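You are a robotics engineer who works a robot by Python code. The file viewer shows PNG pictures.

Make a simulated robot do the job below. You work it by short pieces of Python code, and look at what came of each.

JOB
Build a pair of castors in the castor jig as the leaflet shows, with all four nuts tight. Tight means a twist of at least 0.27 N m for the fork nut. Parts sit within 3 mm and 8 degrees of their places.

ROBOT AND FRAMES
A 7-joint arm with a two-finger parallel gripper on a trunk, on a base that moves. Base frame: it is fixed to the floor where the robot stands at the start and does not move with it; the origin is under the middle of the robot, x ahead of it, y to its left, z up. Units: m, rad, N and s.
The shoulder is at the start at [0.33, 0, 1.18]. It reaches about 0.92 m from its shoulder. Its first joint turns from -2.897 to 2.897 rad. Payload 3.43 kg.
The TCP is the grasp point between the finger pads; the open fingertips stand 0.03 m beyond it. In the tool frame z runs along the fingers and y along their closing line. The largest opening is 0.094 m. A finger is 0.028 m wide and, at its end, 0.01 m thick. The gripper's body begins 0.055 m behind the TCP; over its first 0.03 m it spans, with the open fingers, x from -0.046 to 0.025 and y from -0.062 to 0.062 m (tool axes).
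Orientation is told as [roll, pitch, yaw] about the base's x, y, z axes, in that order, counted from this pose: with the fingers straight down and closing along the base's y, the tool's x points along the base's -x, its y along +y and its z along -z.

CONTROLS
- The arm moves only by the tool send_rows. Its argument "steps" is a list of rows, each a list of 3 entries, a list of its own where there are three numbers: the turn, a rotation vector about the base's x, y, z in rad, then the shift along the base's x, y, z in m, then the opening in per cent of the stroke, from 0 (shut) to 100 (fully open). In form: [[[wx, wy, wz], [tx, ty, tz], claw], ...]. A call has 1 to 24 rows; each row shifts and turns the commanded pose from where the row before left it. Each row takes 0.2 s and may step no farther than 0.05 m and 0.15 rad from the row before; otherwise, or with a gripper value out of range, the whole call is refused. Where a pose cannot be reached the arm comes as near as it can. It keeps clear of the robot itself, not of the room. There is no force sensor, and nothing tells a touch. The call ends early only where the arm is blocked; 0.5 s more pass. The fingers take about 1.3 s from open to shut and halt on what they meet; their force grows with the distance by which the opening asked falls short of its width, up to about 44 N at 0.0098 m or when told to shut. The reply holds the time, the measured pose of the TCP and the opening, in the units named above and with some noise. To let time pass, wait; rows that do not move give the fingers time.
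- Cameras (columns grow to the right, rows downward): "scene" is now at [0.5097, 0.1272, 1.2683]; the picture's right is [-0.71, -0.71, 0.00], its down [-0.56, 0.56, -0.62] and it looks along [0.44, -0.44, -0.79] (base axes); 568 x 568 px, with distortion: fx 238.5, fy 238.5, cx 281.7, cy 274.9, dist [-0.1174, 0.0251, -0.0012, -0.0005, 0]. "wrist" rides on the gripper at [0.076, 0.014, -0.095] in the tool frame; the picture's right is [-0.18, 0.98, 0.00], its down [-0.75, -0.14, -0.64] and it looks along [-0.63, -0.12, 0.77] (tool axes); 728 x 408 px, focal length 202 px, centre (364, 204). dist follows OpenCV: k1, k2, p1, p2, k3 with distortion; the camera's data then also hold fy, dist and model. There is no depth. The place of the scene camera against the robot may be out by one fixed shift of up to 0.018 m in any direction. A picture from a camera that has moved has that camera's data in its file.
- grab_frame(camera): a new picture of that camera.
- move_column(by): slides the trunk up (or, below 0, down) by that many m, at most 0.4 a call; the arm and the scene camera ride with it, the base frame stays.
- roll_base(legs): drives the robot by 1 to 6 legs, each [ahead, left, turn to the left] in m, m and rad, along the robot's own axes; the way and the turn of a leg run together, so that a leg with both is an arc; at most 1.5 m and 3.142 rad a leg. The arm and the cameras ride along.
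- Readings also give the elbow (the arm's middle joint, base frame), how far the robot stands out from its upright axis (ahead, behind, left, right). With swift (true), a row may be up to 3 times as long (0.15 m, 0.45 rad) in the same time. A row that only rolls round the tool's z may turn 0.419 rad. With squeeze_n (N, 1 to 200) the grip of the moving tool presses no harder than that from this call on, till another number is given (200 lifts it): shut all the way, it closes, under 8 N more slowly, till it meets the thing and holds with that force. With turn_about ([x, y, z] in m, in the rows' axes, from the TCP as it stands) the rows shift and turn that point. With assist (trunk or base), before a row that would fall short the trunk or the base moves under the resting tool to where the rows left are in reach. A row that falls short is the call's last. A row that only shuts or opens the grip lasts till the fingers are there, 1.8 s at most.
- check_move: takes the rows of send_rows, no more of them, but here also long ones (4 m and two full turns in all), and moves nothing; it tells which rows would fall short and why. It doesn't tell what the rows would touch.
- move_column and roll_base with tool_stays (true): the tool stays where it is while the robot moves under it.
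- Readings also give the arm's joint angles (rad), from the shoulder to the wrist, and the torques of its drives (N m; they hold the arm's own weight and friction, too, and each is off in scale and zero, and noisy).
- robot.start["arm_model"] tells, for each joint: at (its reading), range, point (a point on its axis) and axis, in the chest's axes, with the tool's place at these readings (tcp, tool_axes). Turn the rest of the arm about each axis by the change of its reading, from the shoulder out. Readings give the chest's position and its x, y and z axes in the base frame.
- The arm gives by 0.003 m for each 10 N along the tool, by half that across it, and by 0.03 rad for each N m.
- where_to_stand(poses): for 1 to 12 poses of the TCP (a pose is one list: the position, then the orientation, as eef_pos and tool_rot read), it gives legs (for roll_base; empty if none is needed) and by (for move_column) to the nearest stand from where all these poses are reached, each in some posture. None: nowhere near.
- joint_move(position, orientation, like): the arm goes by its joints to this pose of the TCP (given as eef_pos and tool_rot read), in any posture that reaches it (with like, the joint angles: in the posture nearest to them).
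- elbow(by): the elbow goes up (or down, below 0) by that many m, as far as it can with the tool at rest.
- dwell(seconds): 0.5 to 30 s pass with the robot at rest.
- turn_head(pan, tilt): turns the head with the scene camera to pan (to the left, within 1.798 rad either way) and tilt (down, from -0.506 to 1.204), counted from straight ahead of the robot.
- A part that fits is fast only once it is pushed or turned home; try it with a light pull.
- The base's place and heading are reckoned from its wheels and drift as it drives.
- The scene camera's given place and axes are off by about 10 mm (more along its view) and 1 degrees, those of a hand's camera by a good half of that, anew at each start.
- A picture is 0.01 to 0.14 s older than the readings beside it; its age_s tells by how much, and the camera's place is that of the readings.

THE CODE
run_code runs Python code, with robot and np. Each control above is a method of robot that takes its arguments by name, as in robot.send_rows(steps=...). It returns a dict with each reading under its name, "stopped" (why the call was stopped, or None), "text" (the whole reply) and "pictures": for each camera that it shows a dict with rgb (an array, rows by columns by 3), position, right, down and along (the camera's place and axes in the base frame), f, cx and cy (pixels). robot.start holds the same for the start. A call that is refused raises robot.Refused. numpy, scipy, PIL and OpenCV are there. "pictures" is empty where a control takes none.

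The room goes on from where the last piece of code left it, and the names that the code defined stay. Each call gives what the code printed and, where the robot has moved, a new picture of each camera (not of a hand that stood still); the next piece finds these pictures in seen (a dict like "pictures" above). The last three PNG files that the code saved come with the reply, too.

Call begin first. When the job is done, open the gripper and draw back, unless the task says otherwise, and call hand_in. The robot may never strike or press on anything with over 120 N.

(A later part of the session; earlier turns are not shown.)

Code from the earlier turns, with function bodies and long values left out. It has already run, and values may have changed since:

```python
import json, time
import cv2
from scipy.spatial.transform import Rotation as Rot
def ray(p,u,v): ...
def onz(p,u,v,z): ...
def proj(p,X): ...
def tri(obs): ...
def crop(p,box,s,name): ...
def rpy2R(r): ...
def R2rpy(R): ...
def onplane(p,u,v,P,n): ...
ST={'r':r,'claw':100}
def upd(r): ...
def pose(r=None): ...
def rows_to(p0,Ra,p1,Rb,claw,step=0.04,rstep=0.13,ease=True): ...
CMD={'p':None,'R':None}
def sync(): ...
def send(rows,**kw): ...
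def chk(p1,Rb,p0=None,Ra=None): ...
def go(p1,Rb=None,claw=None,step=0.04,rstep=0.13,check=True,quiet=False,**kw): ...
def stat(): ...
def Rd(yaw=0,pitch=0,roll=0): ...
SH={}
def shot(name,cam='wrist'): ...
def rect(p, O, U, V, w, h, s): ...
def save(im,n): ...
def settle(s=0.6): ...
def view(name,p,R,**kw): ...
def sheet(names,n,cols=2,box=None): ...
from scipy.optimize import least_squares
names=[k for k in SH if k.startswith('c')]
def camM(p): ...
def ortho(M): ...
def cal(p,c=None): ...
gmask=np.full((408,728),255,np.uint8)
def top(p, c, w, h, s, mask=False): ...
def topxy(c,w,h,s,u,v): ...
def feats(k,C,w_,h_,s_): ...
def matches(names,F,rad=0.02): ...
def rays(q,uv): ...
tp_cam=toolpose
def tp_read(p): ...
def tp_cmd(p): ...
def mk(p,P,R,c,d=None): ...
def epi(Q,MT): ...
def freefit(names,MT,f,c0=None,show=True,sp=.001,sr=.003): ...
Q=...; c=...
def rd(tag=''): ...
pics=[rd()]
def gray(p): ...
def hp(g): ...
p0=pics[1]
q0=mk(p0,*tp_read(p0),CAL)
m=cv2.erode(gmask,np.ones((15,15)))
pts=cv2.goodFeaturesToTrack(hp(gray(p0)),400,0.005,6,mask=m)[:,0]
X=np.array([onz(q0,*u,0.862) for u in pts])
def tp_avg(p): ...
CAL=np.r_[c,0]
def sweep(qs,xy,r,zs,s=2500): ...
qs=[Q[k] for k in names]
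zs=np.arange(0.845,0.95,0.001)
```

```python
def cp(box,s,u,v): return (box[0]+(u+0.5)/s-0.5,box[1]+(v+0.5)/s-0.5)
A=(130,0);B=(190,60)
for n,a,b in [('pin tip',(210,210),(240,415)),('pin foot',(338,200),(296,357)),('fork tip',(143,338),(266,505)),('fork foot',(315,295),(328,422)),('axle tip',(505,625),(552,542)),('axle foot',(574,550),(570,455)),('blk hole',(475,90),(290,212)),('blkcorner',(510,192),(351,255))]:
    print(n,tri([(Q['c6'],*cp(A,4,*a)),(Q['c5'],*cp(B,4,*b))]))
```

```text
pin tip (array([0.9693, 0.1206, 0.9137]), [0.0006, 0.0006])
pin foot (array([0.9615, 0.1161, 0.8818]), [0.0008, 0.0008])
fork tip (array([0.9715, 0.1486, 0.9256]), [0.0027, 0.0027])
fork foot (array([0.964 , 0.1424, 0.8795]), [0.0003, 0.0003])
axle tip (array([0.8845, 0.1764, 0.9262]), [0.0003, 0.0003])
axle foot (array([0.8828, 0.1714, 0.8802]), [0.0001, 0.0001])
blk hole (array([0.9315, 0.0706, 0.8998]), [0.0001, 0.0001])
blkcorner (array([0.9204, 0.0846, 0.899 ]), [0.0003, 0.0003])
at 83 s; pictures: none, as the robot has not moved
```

```python
print(ST['r']['chest position'])
r=upd(robot.move_column(by=1.34-ST['r']['chest position'][2]));settle();sync();CMD['R']=CMD['R'];stat()
def look(name,xy,yaw,z,back=0.03,pitch=0,safe=None):
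    R=Rd(yaw,pitch);x=R[:,0].copy();x[2]=0;x/=np.linalg.norm(x)
    p=np.r_[xy,z]-back*x
    if safe is not None:
        go(np.r_[CMD['p'][:2],max(safe,CMD['p'][2])],quiet=True);goyaw(np.r_[p[:2],CMD['p'][2]],yaw,pitch)
    goyaw(p,yaw,pitch);settle(0.8);return shot(name)
YAW={'v':0.}
def goyaw(p,yaw,pitch=0,**kw):
    # turn the way that the yaw number says, in parts under 120 degrees
    y0=YAW['v'];p0=CMD['p'].copy();n=max(1,int(np.ceil(abs(yaw-y0)/120)))
    for i in range(1,n+1):
        y=y0+(yaw-y0)*i/n
        go(p0+(np.array(p)-p0)*i/n,Rd(y,pitch),quiet=True,**kw);YAW['v']=y
for i,y in enumerate([0,60,120,-50]):
    look('p%d'%i,(0.925,0.12),y,0.99,back=0.025);stat()
sheet(['p0','p1','p2','p3'],'a.png',box=(0,0,728,260))
```

```text
[0.4264, -0.081, 1.2128]
t 86.0 p [0.8    0.02   1.1268] err mm [0. 0. 0.] rpy [0.0, 0.006, 0.002] rerr [0. 0. 0.] w 0.094 q [0.764, 1.752, -1.695, 2.405, 1.607, -1.354, 1.621]
t 88.4 p [0.9493 0.1169 0.9922] err mm [-0.7 -3.1  2.2] rpy [0.0, -0.005, 0.003] rerr [ 0.    -0.005  0.003] w 0.094 q [0.333, 1.489, -1.89, 1.67, 1.449, -1.262, 1.368]
t 91.7 p [0.9363 0.1416 0.9911] err mm [-1.2 -0.1  1.1] rpy [0.002, -0.003, 1.049] rerr [0.004 0.    0.002] w 0.094 q [0.283, 1.511, -1.922, 1.679, 1.468, -1.227, 0.377]
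t 94.7 p [0.9118 0.1409 0.9913] err mm [-0.7 -0.8  1.3] rpy [0.001, -0.001, 2.094] rerr [ 0.     0.001 -0.   ] w 0.094 q [0.297, 1.545, -1.962, 1.778, 1.463, -1.194, -0.586]
t 101.3 p [0.9416 0.1001 0.9924] err mm [ 0.5 -0.7  2.4] rpy [-0.006, -0.004, -0.869] rerr [-0.007  0.002  0.004] w 0.094 q [0.394, 1.442, -1.847, 1.724, 1.398, -1.326, 2.238]
at 101 s; pictures: scene, wrist, a.png
```

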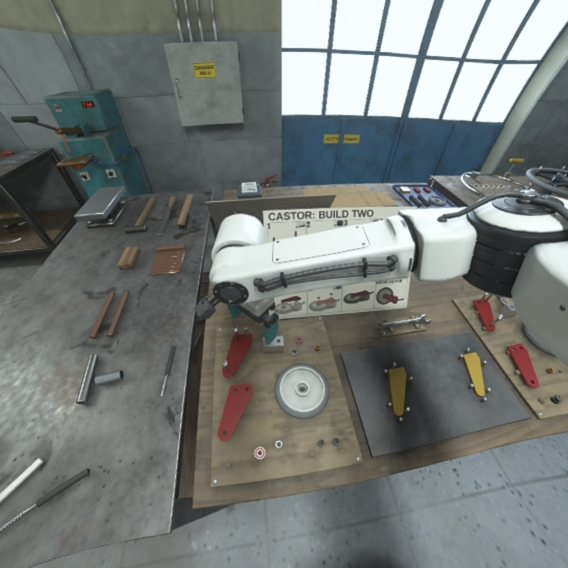

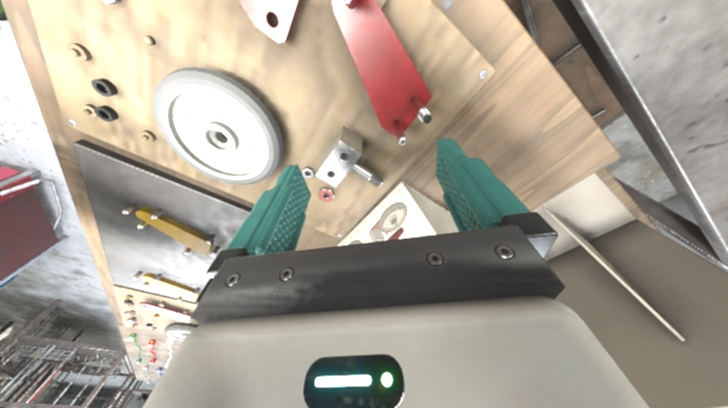

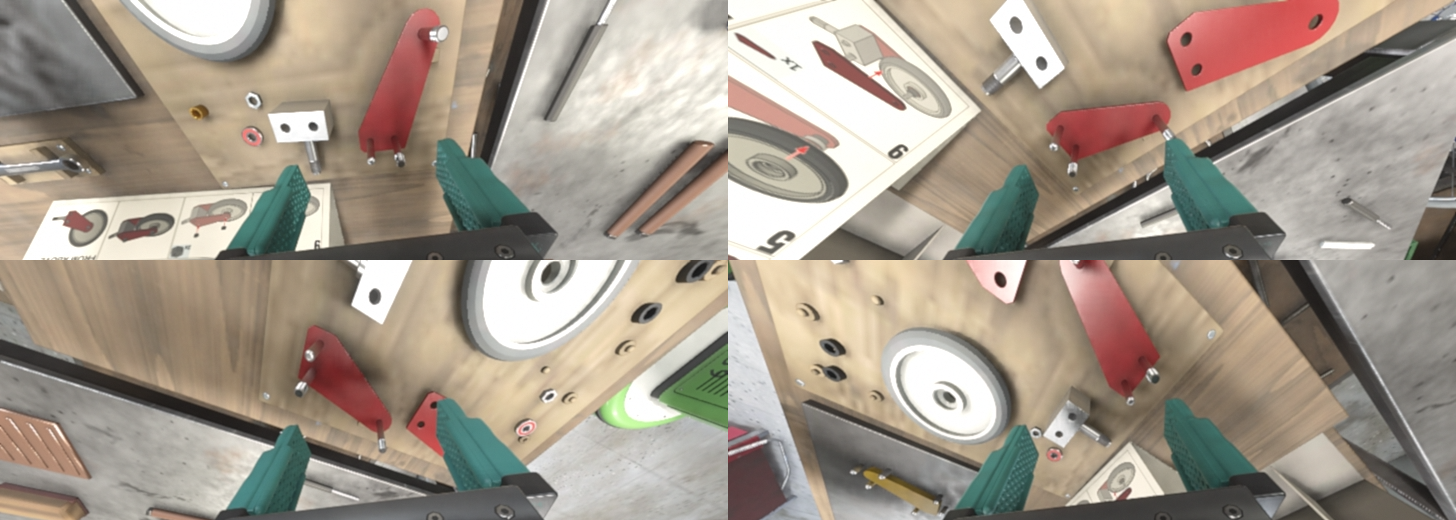

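```python
for i,y in enumerate([-60,0,90,180]):
    look('j%d'%i,(0.77,-0.2),y,0.95,back=0.02,safe=0.99 if i==0 else None);stat()
sheet(['j0','j1','j2','j3'],'a.png',box=(0,0,728,260))
for i,y in enumerate([180,90,0]):
    try: look('s%d'%i,(0.71,0.04),y,0.96,back=0.02,safe=0.98 if i==0 else None);stat()
    except Exception as e: print(e)
sheet(['s0','s1','s2'],'b.png',box=(0,0,728,260))
```

```text
t 106.0 p [ 0.7795 -0.2192  0.9537] err mm [-0.5 -1.9  3.7] rpy [-0.003, -0.001, -1.041] rerr [-0.002  0.002  0.006] w 0.094 q [1.311, 1.52, -2.166, 2.272, 1.121, -1.168, 2.114]
t 109.1 p [ 0.7902 -0.2011  0.9537] err mm [ 0.2 -1.1  3.7] rpy [-0.001, -0.001, 0.003] rerr [-0.001 -0.001  0.003] w 0.094 q [1.178, 1.681, -2.246, 2.285, 1.171, -0.998, 1.189]
t 113.0 p [ 0.7697 -0.1813  0.9523] err mm [-0.3 -1.3  2.3] rpy [-0.002, 0.0, 1.573] rerr [ 0.    -0.002  0.002] w 0.094 q [1.141, 1.702, -2.318, 2.344, 1.093, -0.958, -0.267]
t 116.9 p [ 0.7524 -0.2016  0.9518] err mm [ 2.4 -1.6  1.8] rpy [0.002, -0.002, -3.14] rerr [-0.002  0.002  0.002] w 0.094 q [1.234, 1.67, -2.32, 2.368, 1.056, -0.997, -1.892]
t 122.2 p [0.6921 0.0381 0.962 ] err mm [ 2.1 -1.9  2. ] rpy [0.001, -0.002, -3.143] rerr [-0.001  0.002 -0.001] w 0.094 q [0.956, 0.876, -2.042, 2.524, 0.81, -1.897, -1.532]
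t 126.1 p [0.7093 0.0585 0.9634] err mm [-0.7 -1.5  3.4] rpy [0.0, 0.0, 1.574] rerr [-0.     0.     0.003] w 0.094 q [0.803, 1.031, -2.005, 2.468, 0.911, -1.745, 0.152]
t 130.0 p [0.7288 0.038  0.9635] err mm [-1.2 -2.   3.5] rpy [0.0, 0.0, 0.001] rerr [-0.    -0.     0.001] w 0.094 q [0.859, 1.035, -1.977, 2.44, 0.929, -1.742, 1.637]
at 130 s; pictures: scene, wrist, a.png, b.png
```

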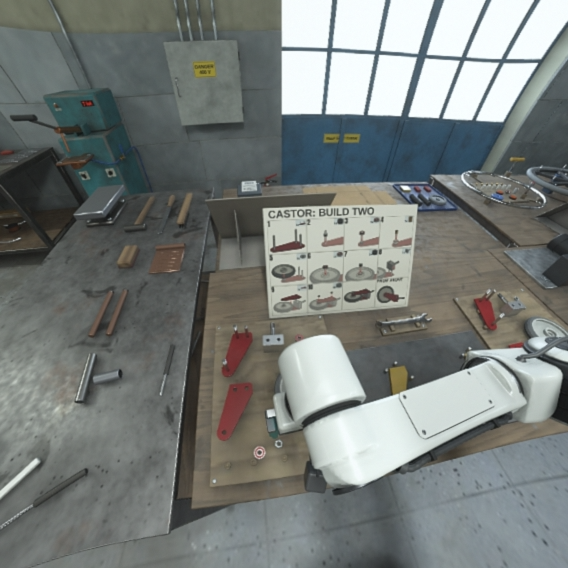

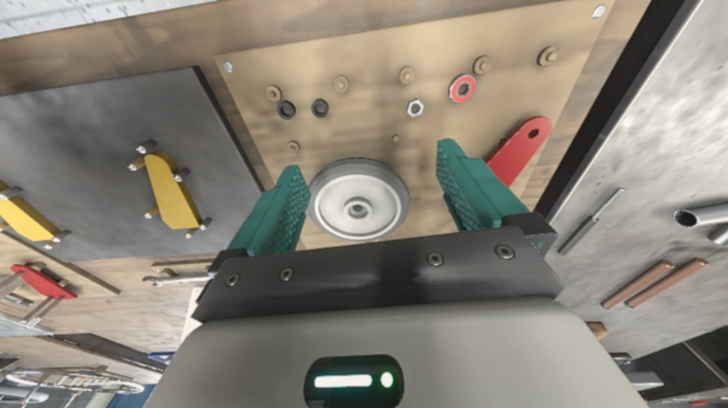

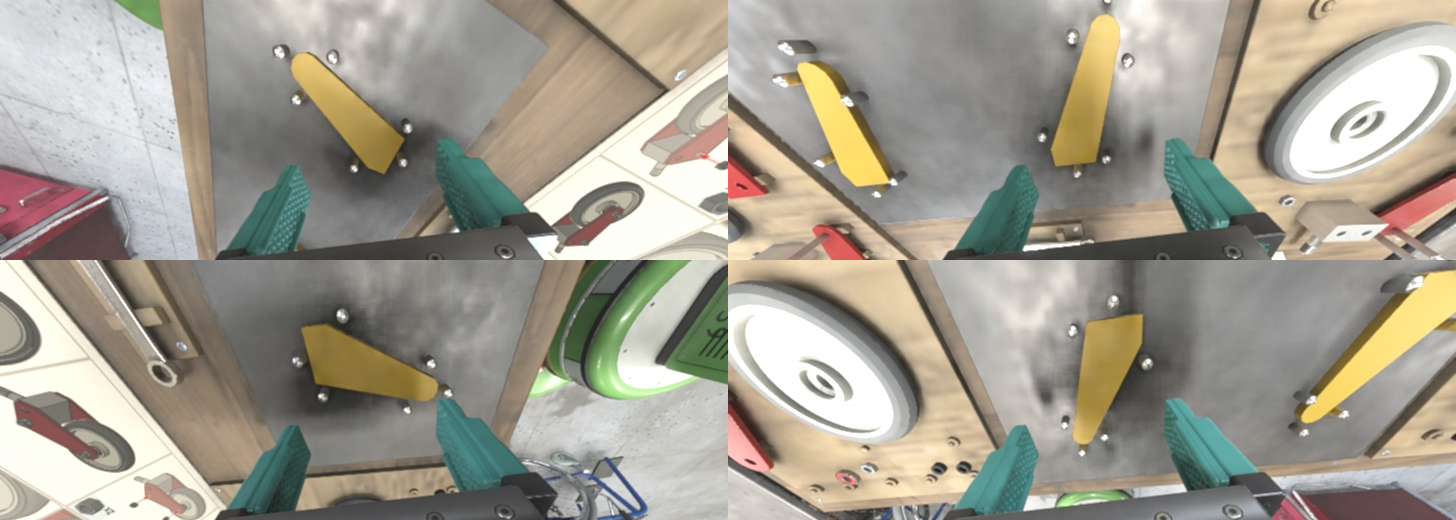

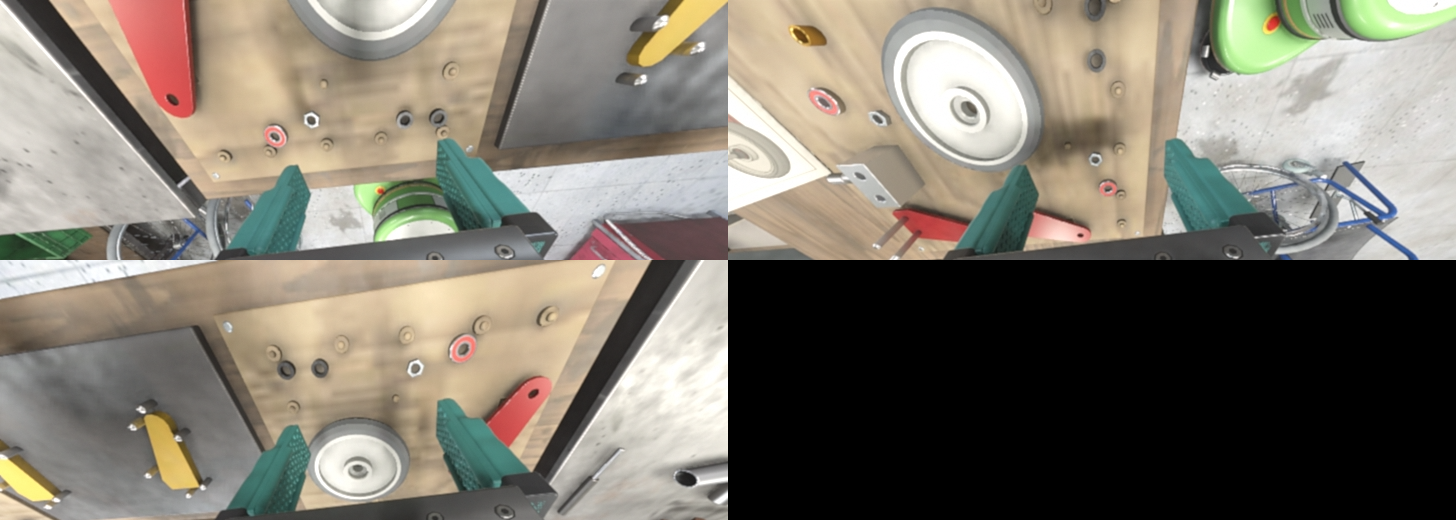

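```python
print(ST['r']['elbow'],ST['r']['chest position'])
names=[k for k in SH if k[0] in 'cpjs']
toolpose=tp_avg
C=np.array([0.83,-0.07,0.859])
F={k:feats(k,C,0.7,0.5,1300) for k in names}
MT=matches(names,F,0.012);print(sum(len(m[2]) for m in MT))
t_=time.time()
def fit_epi(names,MT,c0,sp=.0006,sr=.001):
    base={k:tp_avg(SH[k]) for k in names}
    from scipy.sparse import lil_matrix
    n=sum(len(m[2]) for m in MT);Sp=lil_matrix((n+1+6*len(names),7+6*len(names)),dtype=int);o=0
    for a,b,ua,ub in MT:
        Sp[o:o+len(ua),:7]=1
        for k in (a,b): i=names.index(k);Sp[o:o+len(ua),7+6*i:13+6*i]=1
        o+=len(ua)
    Sp[n,6]=1
    for i in range(6*len(names)): Sp[n+1+i,7+i]=1
    def fun(x):
        D=x[7:].reshape(-1,6)
        e=epi({k:mk(SH[k],*base[k],x[:7],D[i]) for i,k in enumerate(names)},MT)
        e=np.sign(e)*np.sqrt(np.log1p((e/0.3)**2))*0.7
        return np.r_[e,x[6]*300,(D/np.array([sp]*3+[sr]*3)).ravel()]
    s=least_squares(fun,np.r_[c0[:7],np.zeros(6*len(names))],x_scale=0.001,jac_sparsity=Sp,max_nfev=60)
    D=s.x[7:].reshape(-1,6);Q={k:mk(SH[k],*base[k],s.x[:7],D[i]) for i,k in enumerate(names)}
    print(s.x[:7],np.median(abs(epi(Q,MT))),D.std(0)*1e3);return s.x[:7],Q
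c,Q=fit_epi(names,MT,CAL);print(time.time()-t_)
def mosaic(qs,C,w,h,s):
    acc=0;ws=1e-9
    for q in qs:
        im=top(q,C,w,h,s).astype(float);m=(top(q,C,w,h,s,True)[...]>250)
        xs=C[0]-(np.arange(im.shape[0])/s-h/2);ys=C[1]-(np.arange(im.shape[1])/s-w/2)
        d2=(xs[:,None]-q['position'][0])**2+(ys[None]-q['position'][1])**2;hh=q['position'][2]-C[2]
        fr=((xs[:,None]-q['position'][0])*q['along'][0]+(ys[None]-q['position'][1])*q['along'][1]-hh*q['along'][2])>0.02
        wt=m*fr*(hh/np.sqrt(d2+hh*hh))**12/hh**4
        acc=acc+im*wt[...,None];ws=ws+wt
    return (acc/ws[...,None]).astype(np.uint8)
def grid(im,C,w,h,s,step=0.05):
    im=im.copy()
    for x in np.arange(np.ceil((C[0]-h/2)/step)*step,C[0]+h/2,step):
        v=int(round((C[0]-x+h/2)*s));cv2.line(im,(0,v),(12,v),(0,255,255),1);cv2.putText(im,'%.3f'%x,(14,v+4),0,0.4,(0,255,255),1)
        for y in np.arange(np.ceil((C[1]-w/2)/step)*step,C[1]+w/2,step):
            u=int(round((C[1]-y+w/2)*s));cv2.circle(im,(u,v),1,(0,255,255),-1)
    for y in np.arange(np.ceil((C[1]-w/2)/step)*step,C[1]+w/2,step):
        u=int(round((C[1]-y+w/2)*s));cv2.line(im,(u,0),(u,12),(0,255,255),1);cv2.putText(im,'%.3f'%y,(u-20,26),0,0.4,(0,255,255),1)
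    return im
save(grid(mosaic([Q[k] for k in names],C,0.7,0.5,2000),C,0.7,0.5,2000),'a.png')
```

```text
[0.6544, -0.2944, 1.137] [0.4272, -0.0812, 1.3373]
5002
[-0.0026 -0.003  -0.0004 -0.0013 -0.0023 -0.0034  0.0001] 0.287061306051779 [0.2934 0.4134 0.4428 0.3595 0.3188 0.3067]
55.334431648254395
at 130 s; pictures: a.png
```

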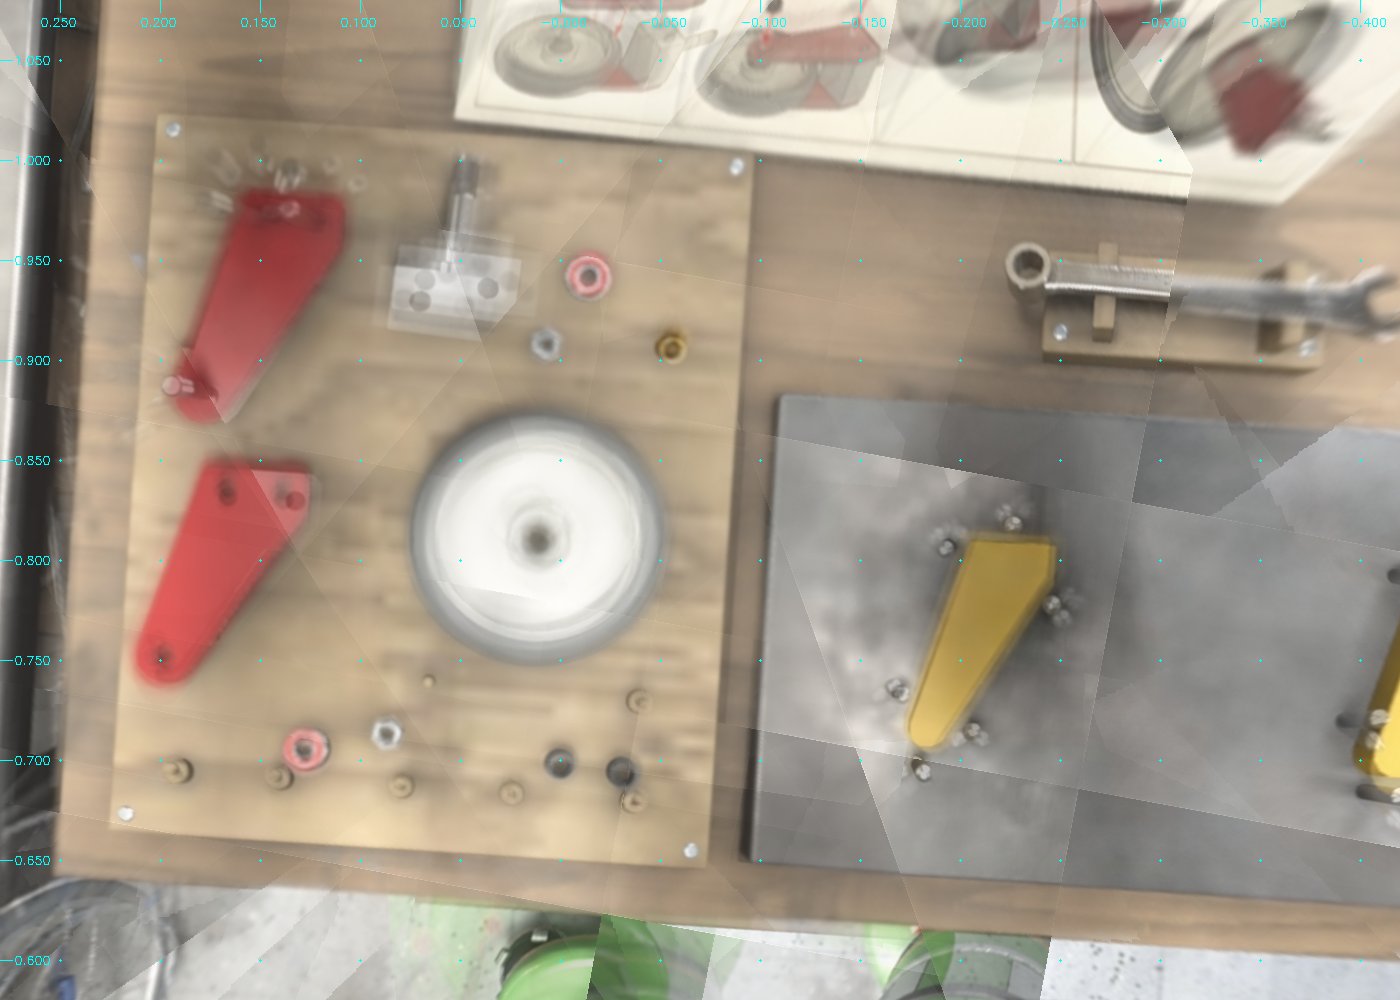

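```python
CAL=np.r_[c,0]
def valid(q,C,w,h,s,maxd=0.42,mask=None):
    p=dict(q);p['rgb']=gmask if mask is None else mask
    m=top(p,C,w,h,s)>250
    xs=C[0]-(np.arange(m.shape[0])/s-h/2);ys=C[1]-(np.arange(m.shape[1])/s-w/2)
    dx=xs[:,None]-q['position'][0];dy=ys[None]-q['position'][1];hh=q['position'][2]-C[2]
    d=np.sqrt(dx**2+dy**2+hh**2)
    return m&((dx*q['along'][0]+dy*q['along'][1]-hh*q['along'][2])>0.03)&(d<maxd)&(hh/d>0.5)
def dog(q,C,w,h,s,s1=0.0009,s2=0.004,mask=None):
    g=np.log(cv2.cvtColor(top(q,C,w,h,s),cv2.COLOR_RGB2GRAY).astype(np.float32)+15);m=valid(q,C,w,h,s,mask=mask).astype(np.float32)
    b=lambda x,sg:cv2.GaussianBlur(x,(0,0),sg*s)
    d=b(g*m,s1)/(b(m,s1)+1e-6)-b(g*m,s2)/(b(m,s2)+1e-6)
    return d*m,b(m,s2*0.7)>0.97
ims=[np.clip(128+1500*dog(Q[k],[0.78,-0.15,0.856],0.5,0.4,1400)[0],0,255).astype(np.uint8) for k in ['j0','j1','j2','j3','c0','c3']]
save(np.vstack([np.hstack(ims[i:i+2]) for i in (0,2,4)]),'a.png')
```

```text
at 130 s; pictures: a.png
```

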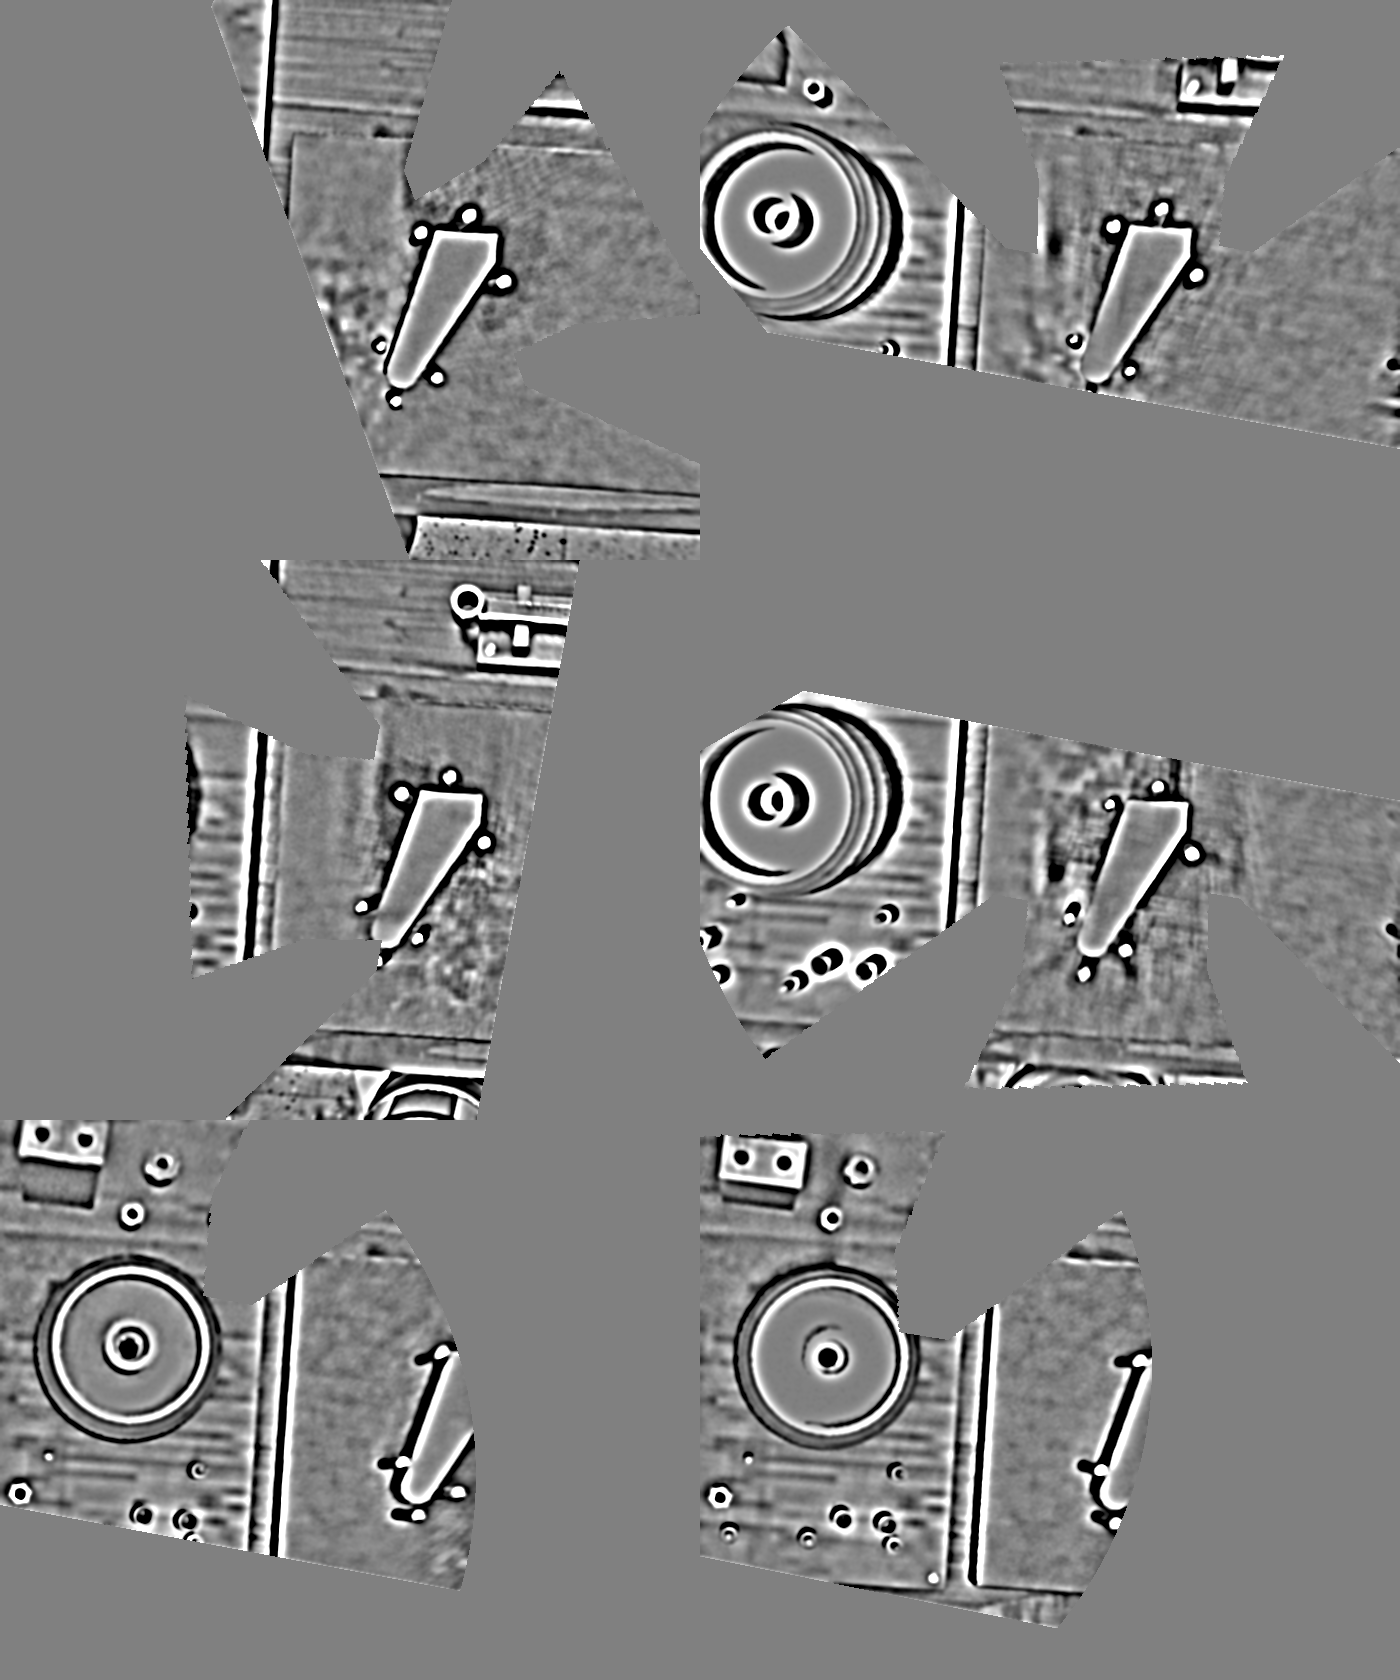

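```python
def zsweep(qs,xy,w,h,zs,s=1400):
    out=[]
    for z in zs:
        D=[dog(q,[*xy,z],w+0.02,h+0.02,s) for q in qs];k=int(0.01*s)
        A=[d[k:-k,k:-k].ravel() for d,m in D if m[k:-k,k:-k].mean()>0.95]
        if len(A)<2: out.append(0);continue
        A=np.array(A);A-=A.mean(1)[:,None];A/=np.linalg.norm(A,axis=1)[:,None];G=A@A.T;out.append((G.sum()-len(A))/(len(A)*(len(A)-1)))
    out=np.array(out);i=min(max(out.argmax(),1),len(zs)-2);a,b,c_=out[i-1:i+2]
    return round(zs[i]+(zs[1]-zs[0])*0.5*(a-c_)/(a-2*b+c_-1e-12),4),out.max().round(2),len(A)
qs=[Q[k] for k in names];zs=np.arange(0.844,0.866,0.001)
for n,xy,w,h in [('tray',(0.725,0.02),0.06,0.02),('tray',(0.78,0.10),0.03,0.06),('tray',(0.885,0.06),0.08,0.02),('tray',(0.665,0.05),0.08,0.012),('tray',(0.97,-0.04),0.06,0.025),('table',(0.93,-0.15),0.07,0.06),('table',(0.632,-0.17),0.1,0.015),('table',(1.03,0.16),0.07,0.015),('mat',(0.75,-0.32),0.08,0.1),('mat',(0.68,-0.27),0.08,0.04),('mat',(0.82,-0.14),0.04,0.07)]:
    print(n,xy,zsweep(qs,xy,w,h,zs))
print('pad',zsweep(qs,(0.765,-0.205),0.05,0.06,np.arange(0.86,0.88,0.001)))
```

```text
tray (0.725, 0.02) (np.float64(0.8596), np.float32(0.9), 14)
tray (0.78, 0.1) (np.float64(0.8595), np.float32(0.92), 11)
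tray (0.885, 0.06) (np.float64(0.8621), np.float32(0.53), 12)
tray (0.665, 0.05) (np.float64(0.86), np.float32(0.93), 6)
tray (0.97, -0.04) (np.float64(0.8601), np.float32(0.93), 5)
table (0.93, -0.15) (np.float64(0.8497), np.float32(0.94), 4)
table (0.632, -0.17) (np.float64(0.852), np.float32(0.29), 4)
table (1.03, 0.16) (np.float64(0.8506), np.float32(0.22), 3)
mat (0.75, -0.32) (np.float64(0.845), np.int64(0), 1)
mat (0.68, -0.27) (np.float64(0.845), np.int64(0), 0)
mat (0.82, -0.14) (np.float64(0.8626), np.float32(0.52), 8)
pad (np.float64(0.8712), np.float32(0.8), 10)
at 130 s; pictures: none, as the robot has not moved
```

```python
from matplotlib.path import Path as MPath
```

```text
Traceback (most recent call last):
  File "code25", line 2, in <module>
    from matplotlib.path import Path as MPath
ModuleNotFoundError: No module named 'matplotlib'
at 130 s; pictures: none, as the robot has not moved
```

```python
RES=0.0007;NP=33;PAD=14
def inpoly(poly,xy,marg): 
    c_=(np.array(poly)*1e3).astype(np.float32);return np.array([cv2.pointPolygonTest(c_,(float(x*1e3),float(y*1e3)),True)>marg*1e3 for x,y in xy])
def back(q,uv,z):
    d=rays(q,uv);return q['position']+d*((z-q['position'][2])/d[:,2])[:,None]
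_g=(np.arange(NP+2*PAD)-(NP+2*PAD-1)/2)*RES
_G=np.stack([np.repeat(_g[:,None],len(_g),1),np.repeat(_g[None],len(_g),0),np.zeros((len(_g),)*2)],-1)
def patches(q,X,mask=None,s1=0.0009):
    mask=gmask if mask is None else mask
    d=X-q['position'];dist=np.linalg.norm(d,axis=1)
    ok=(d@q['along']>0.03)&(dist<0.40)&(-d[:,2]/dist>0.45)
    for sx,sy in [(-1,-1),(-1,1),(1,-1),(1,1),(0,0),(0,1),(0,-1),(1,0),(-1,0)]:
        uv=np.round(proj(q,X+np.array([sx,sy,0])*0.015)).astype(int)
        ok&=(uv[:,0]>=0)&(uv[:,0]<728)&(uv[:,1]>=0)&(uv[:,1]<408)
        ok&=mask[np.clip(uv[:,1],0,407),np.clip(uv[:,0],0,727)]>0
    idx=np.nonzero(ok)[0];n=len(_g)
    if len(idx)==0: return idx,np.zeros((0,NP,NP),np.float32)
    g=np.log(gray(q).astype(np.float32)+15);out=[]
    for j in range(0,len(idx),400):
        ii=idx[j:j+400]
        uv=proj(q,(X[ii][:,None,None]+_G).reshape(-1,3)).reshape(len(ii)*n,n,2).astype(np.float32)
        im=cv2.remap(g,uv[...,0],uv[...,1],cv2.INTER_CUBIC,borderMode=cv2.BORDER_REPLICATE)
        dd=cv2.GaussianBlur(im,(0,0),s1/RES)-cv2.GaussianBlur(im,(29,29),0.0036/RES)
        out.append(dd.reshape(len(ii),n,n)[:,PAD:-PAD,PAD:-PAD])
    return idx,nrm(np.concatenate(out))
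def nrm(P):
    P=P-P.mean((-1,-2),keepdims=True);return P/(np.sqrt((P**2).sum((-1,-2),keepdims=True))+1e-9)
def lk(T,P):
    # returns ncc, information matrix and information times offset of the feature in P against T
    ncc=(T*P).sum((1,2));M=(T+P)/2
    J=np.stack(np.gradient(M,RES,axis=(1,2)),-1);r=P-T
    H=np.einsum('nija,nijb->nab',J,J);g=-np.einsum('nija,nij->na',J,r)
    dl=np.linalg.solve(H+np.eye(2)*1e4,g[...,None])[...,0]
    rr=np.maximum((r**2).sum((1,2))-(dl*g).sum(1),0);w=12/(rr+0.08)
    return ncc,H*w[:,None,None],g*w[:,None],rr
def jac(p,P,R,c,d,X,withcal=True):
    q=mk(p,P,R,c,d);uv=proj(q,X);A=[]
    for i in range(13 if withcal else 6):
        e=np.zeros(13);e[i]=1e-5
        A.append((back(mk(p,P,R,c[:7]+e[6:],d+e[:6]),uv,X[:,2])-X)[:,:2]/1e-5)
    dr=rays(q,uv);A.append(dr[:,:2]/dr[:,2:])
    return np.stack(A,-1)
def buildmap(names,X,pl,c,iters=5,fixcal=False,D0=None):
    X=X.copy();c=c[:7].copy();base={k:tp_avg(SH[k]) for k in names};n=len(names);npl=pl.max()+1
    D=np.zeros((n,6)) if D0 is None else D0.copy()
    for it in range(iters):
        PS=[patches(mk(SH[k],*base[k],c,D[i]),X,SH[k].get('mask')) for i,k in enumerate(names)]
        T=np.zeros((len(X),NP,NP),np.float32)
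        for idx,P in PS: T[idx]+=P
        for rep in range(3):
            T2=np.zeros_like(T);cnt=np.zeros(len(X));Tn=nrm(T)
            for idx,P in PS:
                w=np.clip((Tn[idx]*P).sum((1,2)),0,1)**6;T2[idx]+=P*w[:,None,None]
            T=T2
        T=nrm(T)
        N=6*n+7+npl;Hs=np.zeros((N,N));gs=np.zeros(N);Hm=np.zeros((len(X),2,2));gm=np.zeros((len(X),2));B=np.zeros((len(X),2,N));cnt=np.zeros(len(X));tot=np.zeros(len(X));obs=[]
        for i,(idx,P) in enumerate(PS):
            ncc,W,g,rr=lk(T[idx],P);ok=ncc>0.72;tot[idx]+=1;cnt[idx[ok]]+=1;obs.append((idx[ok],W[ok],g[ok]))
        good=(cnt>=3)&(cnt>=0.55*tot);errs=[]
        for i,(idx,W,g) in enumerate(obs):
            ok=good[idx];idx,W,g=idx[ok],W[ok],g[ok]
            if len(idx)==0: continue
            dl=np.linalg.solve(W+np.eye(2)*1e5,g[...,None])[...,0];chi=(dl*g).sum(1);rw=1/(1+chi/6);W=W*rw[:,None,None];g=g*rw[:,None];errs.append(np.linalg.norm(dl,axis=1))
            k=names[i];A_=jac(SH[k],*base[k],c,D[i],X[idx]);A=np.zeros((len(idx),2,N));A[:,:,6*i:6*i+6]=A_[:,:,:6];A[:,:,6*n:6*n+7]=A_[:,:,6:13];A[np.arange(len(idx)),:,6*n+7+pl[idx]]=A_[:,:,13]
            WA=W@A;Hs+=A.reshape(-1,N).T@WA.reshape(-1,N);gs+=np.einsum('nai,na->i',A,g);Hm[idx]+=W;gm[idx]+=g;B[idx]+=WA
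        Hi=np.linalg.inv(Hm+np.eye(2)*1e3);HB=Hi@B
        Hs-=B.reshape(-1,N).T@HB.reshape(-1,N);gs-=np.einsum('nai,na->i',HB,gm)
        pr=np.r_[np.tile([1/.0005**2]*3+[1/.0007**2]*3,n),np.ones(6)*(1e14 if fixcal else 1/.005**2),1e14 if fixcal else 1/.002**2,np.ones(npl)/.002**2]
        x=-np.linalg.solve(Hs+np.diag(pr),gs+pr*np.r_[D.ravel(),np.zeros(6),0 if fixcal else c[6],np.zeros(npl)])
        D+=x[:6*n].reshape(n,6);c+=x[6*n:6*n+7];X[:,2]+=x[6*n+7:][pl]
        print(it,'good',good.sum(),np.bincount(pl[good]),'err',np.median(np.concatenate(errs)).round(5),'c',np.round(c*1e3,2),'z',[round(X[pl==j,2].mean(),4) for j in range(npl)],np.round(D.std(0)*1e3,2))
    return dict(X=X[good],T=T[good],pl=pl[good]),c,D,{k:mk(SH[k],*base[k],c,D[i]) for i,k in enumerate(names)},X
gx,gy=np.meshgrid(np.arange(0.6,1.1,0.013),np.arange(-0.5,0.25,0.013));XY=np.stack([gx.ravel(),gy.ravel()],1)
trayL=[(1.022,0.201),(1.002,-0.098),(0.647,-0.074),(0.666,0.225)];matP=[(0.883,-0.109),(0.857,-0.508),(0.623,-0.492),(0.649,-0.094)]
tabP=[(0.641,0.25),(0.59,-0.52),(0.97,-0.52),(0.98,-0.36),(1.02,0.05),(1.1,0.06),(1.1,0.225)]
a=inpoly(trayL,XY,0.013);b=inpoly(matP,XY,0.013);t=inpoly(tabP,XY,0.012)&~inpoly(trayL,XY,-0.017)&~inpoly(matP,XY,-0.017)&~inpoly([(0.96,-0.22),(0.95,-0.43),(0.89,-0.43),(0.9,-0.22)],XY,-0.015)
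obj=[[(0.99,0.16),(0.985,0.105),(0.955,0.105),(0.865,0.17),(0.87,0.195)],[(0.855,0.18),(0.85,0.122),(0.82,0.122),(0.735,0.19),(0.745,0.215)],[(0.915,0.085),(0.91,0.025),(1.0,0.03),(1.0,0.07)],[(0.825,-0.185),(0.82,-0.255),(0.77,-0.255),(0.69,-0.2),(0.69,-0.16)],[(0.81,-0.41),(0.8,-0.48),(0.67,-0.44),(0.67,-0.39)]]
no=np.zeros(len(XY),bool)
for o in obj: no|=inpoly(o,XY,-0.018)
for x,y,r_ in [(0.81,0.011,0.08),(0.942,-0.014,0.028),(0.908,0.007,0.024),(0.907,-0.056,0.024),(0.706,0.128,0.028),(0.714,0.087,0.024),(0.699,0,0.024),(0.694,-0.03,0.024),(0.695,0.191,0.02),(0.692,0.14,0.02),(0.688,0.079,0.02),(0.684,0.025,0.02),(0.68,-0.037,0.02),(0.73,-0.039,0.02),(0.74,0.066,0.015)]:
    no|=np.hypot(XY[:,0]-x,XY[:,1]-y)<r_
X0=np.vstack([np.c_[XY[m&~no],np.full((m&~no).sum(),z)] for m,z in [(a,0.86),(t,0.85),(b,0.86)]]);pl0=np.concatenate([np.full((m&~no).sum(),j) for j,m in enumerate([a,t,b])])
D0=np.array([np.r_[Q[k]['tcp']-tp_avg(SH[k])[0],Rot.from_matrix(Q[k]['R']@tp_avg(SH[k])[1].T).as_rotvec()] for k in names])
t_=time.time();MAP,c2,D,Q2,X1=buildmap(names,X0,pl0,CAL,iters=7,D0=D0);print(time.time()-t_,len(X0))
```

```text
0 good 266 [129  81  56] err 0.00027 c [-2.57 -2.93 -0.21 -1.26 -2.52 -3.22  0.17] z [np.float64(0.8596), np.float64(0.8498), np.float64(0.8608)] [0.35 0.48 0.4  0.3  0.33 0.34]
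1 good 271 [129  80  62] err 0.0002 c [-2.54 -2.91 -0.15 -1.3  -2.56 -3.2   0.39] z [np.float64(0.8595), np.float64(0.8497), np.float64(0.8613)] [0.35 0.5  0.4  0.29 0.33 0.37]
2 good 270 [128  80  62] err 0.0002 c [-2.55 -2.91 -0.15 -1.27 -2.56 -3.17  0.37] z [np.float64(0.8595), np.float64(0.8496), np.float64(0.8616)] [0.35 0.5  0.41 0.28 0.31 0.37]
3 good 270 [128  80  62] err 0.00019 c [-2.57 -2.92 -0.15 -1.24 -2.55 -3.16  0.31] z [np.float64(0.8595), np.float64(0.8496), np.float64(0.8617)] [0.35 0.5  0.41 0.28 0.3  0.37]
4 good 272 [128  81  63] err 0.00019 c [-2.57 -2.92 -0.15 -1.24 -2.54 -3.16  0.28] z [np.float64(0.8595), np.float64(0.8496), np.float64(0.8617)] [0.35 0.5  0.41 0.28 0.3  0.36]
5 good 271 [127  81  63] err 0.00019 c [-2.58 -2.92 -0.15 -1.23 -2.55 -3.15  0.25] z [np.float64(0.8595), np.float64(0.8496), np.float64(0.8617)] [0.35 0.5  0.41 0.28 0.3  0.36]
6 good 271 [127  81  63] err 0.00019 c [-2.58 -2.92 -0.15 -1.22 -2.55 -3.15  0.24] z [np.float64(0.8595), np.float64(0.8496), np.float64(0.8618)] [0.35 0.5  0.41 0.28 0.3  0.36]
13.865187168121338 539
at 130 s; pictures: none, as the robot has not moved
```

```python
CAL=np.r_[c2,0];Q=Q2
def loc(p,mask=None,MP=None,verbose=False):
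    MP=MAP if MP is None else MP
    P,R=tp_avg(p);d=np.zeros(6);pr=np.array([1/.0006**2]*3+[1/.0007**2]*3);n=0;H=np.diag(pr)
    for it,th in enumerate([0.5,0.6,0.7,0.72,0.72]):
        q=mk(p,P,R,CAL,d);idx,Pp=patches(q,MP['X'],mask)
        if len(idx)==0: break
        ncc,W,g,rr=lk(MP['T'][idx],Pp);ok=ncc>th;idx,W,g=idx[ok],W[ok],g[ok];n=len(idx)
        if n==0: break
        dl=np.linalg.solve(W+np.eye(2)*1e5,g[...,None])[...,0];chi=(dl*g).sum(1);rw=0.5/(1+chi/(6 if it>1 else 30));W=W*rw[:,None,None];g=g*rw[:,None]
        A=jac(p,P,R,CAL,d,MP['X'][idx],False)[:,:,:6]
        H=np.einsum('nai,nab,nbj->ij',A,W,A)+np.diag(pr);d=d-np.linalg.solve(H,np.einsum('nai,na->i',A,g)+pr*d)
    q=mk(p,P,R,CAL,d);q['n']=n;q['d']=d;Cv=np.linalg.inv(H)
    q['tip']=q['tcp']+0.03*q['R'][:,2];q['sd']=np.sqrt(np.diag(Cv))[:3];q['w']=p.get('w')
    if verbose: print('loc n',n,'tcp',q['tcp'],'rpy',np.round(np.degrees(R2rpy(q['R'])),2),'d',np.round(d*1e3,1),'sd',np.round(q['sd']*1e3,2))
    return q
for p in pics[1:12]:
    q=loc(p);print(q['n'],np.round((q['tcp']-np.array([0.8,0.02,1.0]))*1e3,2),np.round(q['sd']*1e3,2))
def plan(qs,C,w,h,s,step=0.01,cols=2,ov=None):
    ims=[]
    for q in qs:
        im=grid(top(q,C,w,h,s),C,w,h,s,step)
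        if ov is not None:
            for o in ov:
                o=np.array(o);pts=np.stack([(C[1]-o[:,1]+w/2)*s,(C[0]-o[:,0]+h/2)*s],1)
                cv2.polylines(im,[np.round(pts*16).astype(np.int32)],True,(0,255,0),1,cv2.LINE_AA,4)
        ims.append(im)
    while len(ims)%cols: ims.append(ims[0]*0)
    return np.vstack([np.hstack(ims[i:i+cols]) for i in range(0,len(ims),cols)])
save(plan([Q[k] for k in ['j0','j1','j2','j3']],[0.76,-0.205,0.872],0.12,0.15,5000,step=0.02),'a.png')
save(plan([Q[k] for k in ['p0','p1','p2','p3']],[0.925,0.15,0.874],0.12,0.15,5000,step=0.02),'b.png')
```

```text
93 [-1.66  0.18 -0.45] [0.1  0.14 0.13]
93 [-1.69  0.16 -0.42] [0.1  0.14 0.13]
93 [-1.7   0.15 -0.44] [0.1  0.14 0.13]
94 [-1.7   0.17 -0.42] [0.1  0.14 0.13]
94 [-0.98 -0.11  0.66] [0.1  0.14 0.13]
95 [-0.99 -0.1   0.59] [0.1  0.14 0.13]
93 [ 0.16 -0.17  0.01] [0.1  0.14 0.13]
91 [ 1.87 -0.47 -0.01] [0.1  0.14 0.13]
92 [ 1.08 -0.38 -0.28] [0.1  0.14 0.13]
93 [ 0.25 -0.01  0.17] [0.1  0.14 0.13]
94 [-0.32  1.03  0.99] [0.1  0.14 0.13]
at 130 s; pictures: a.png, b.png
```

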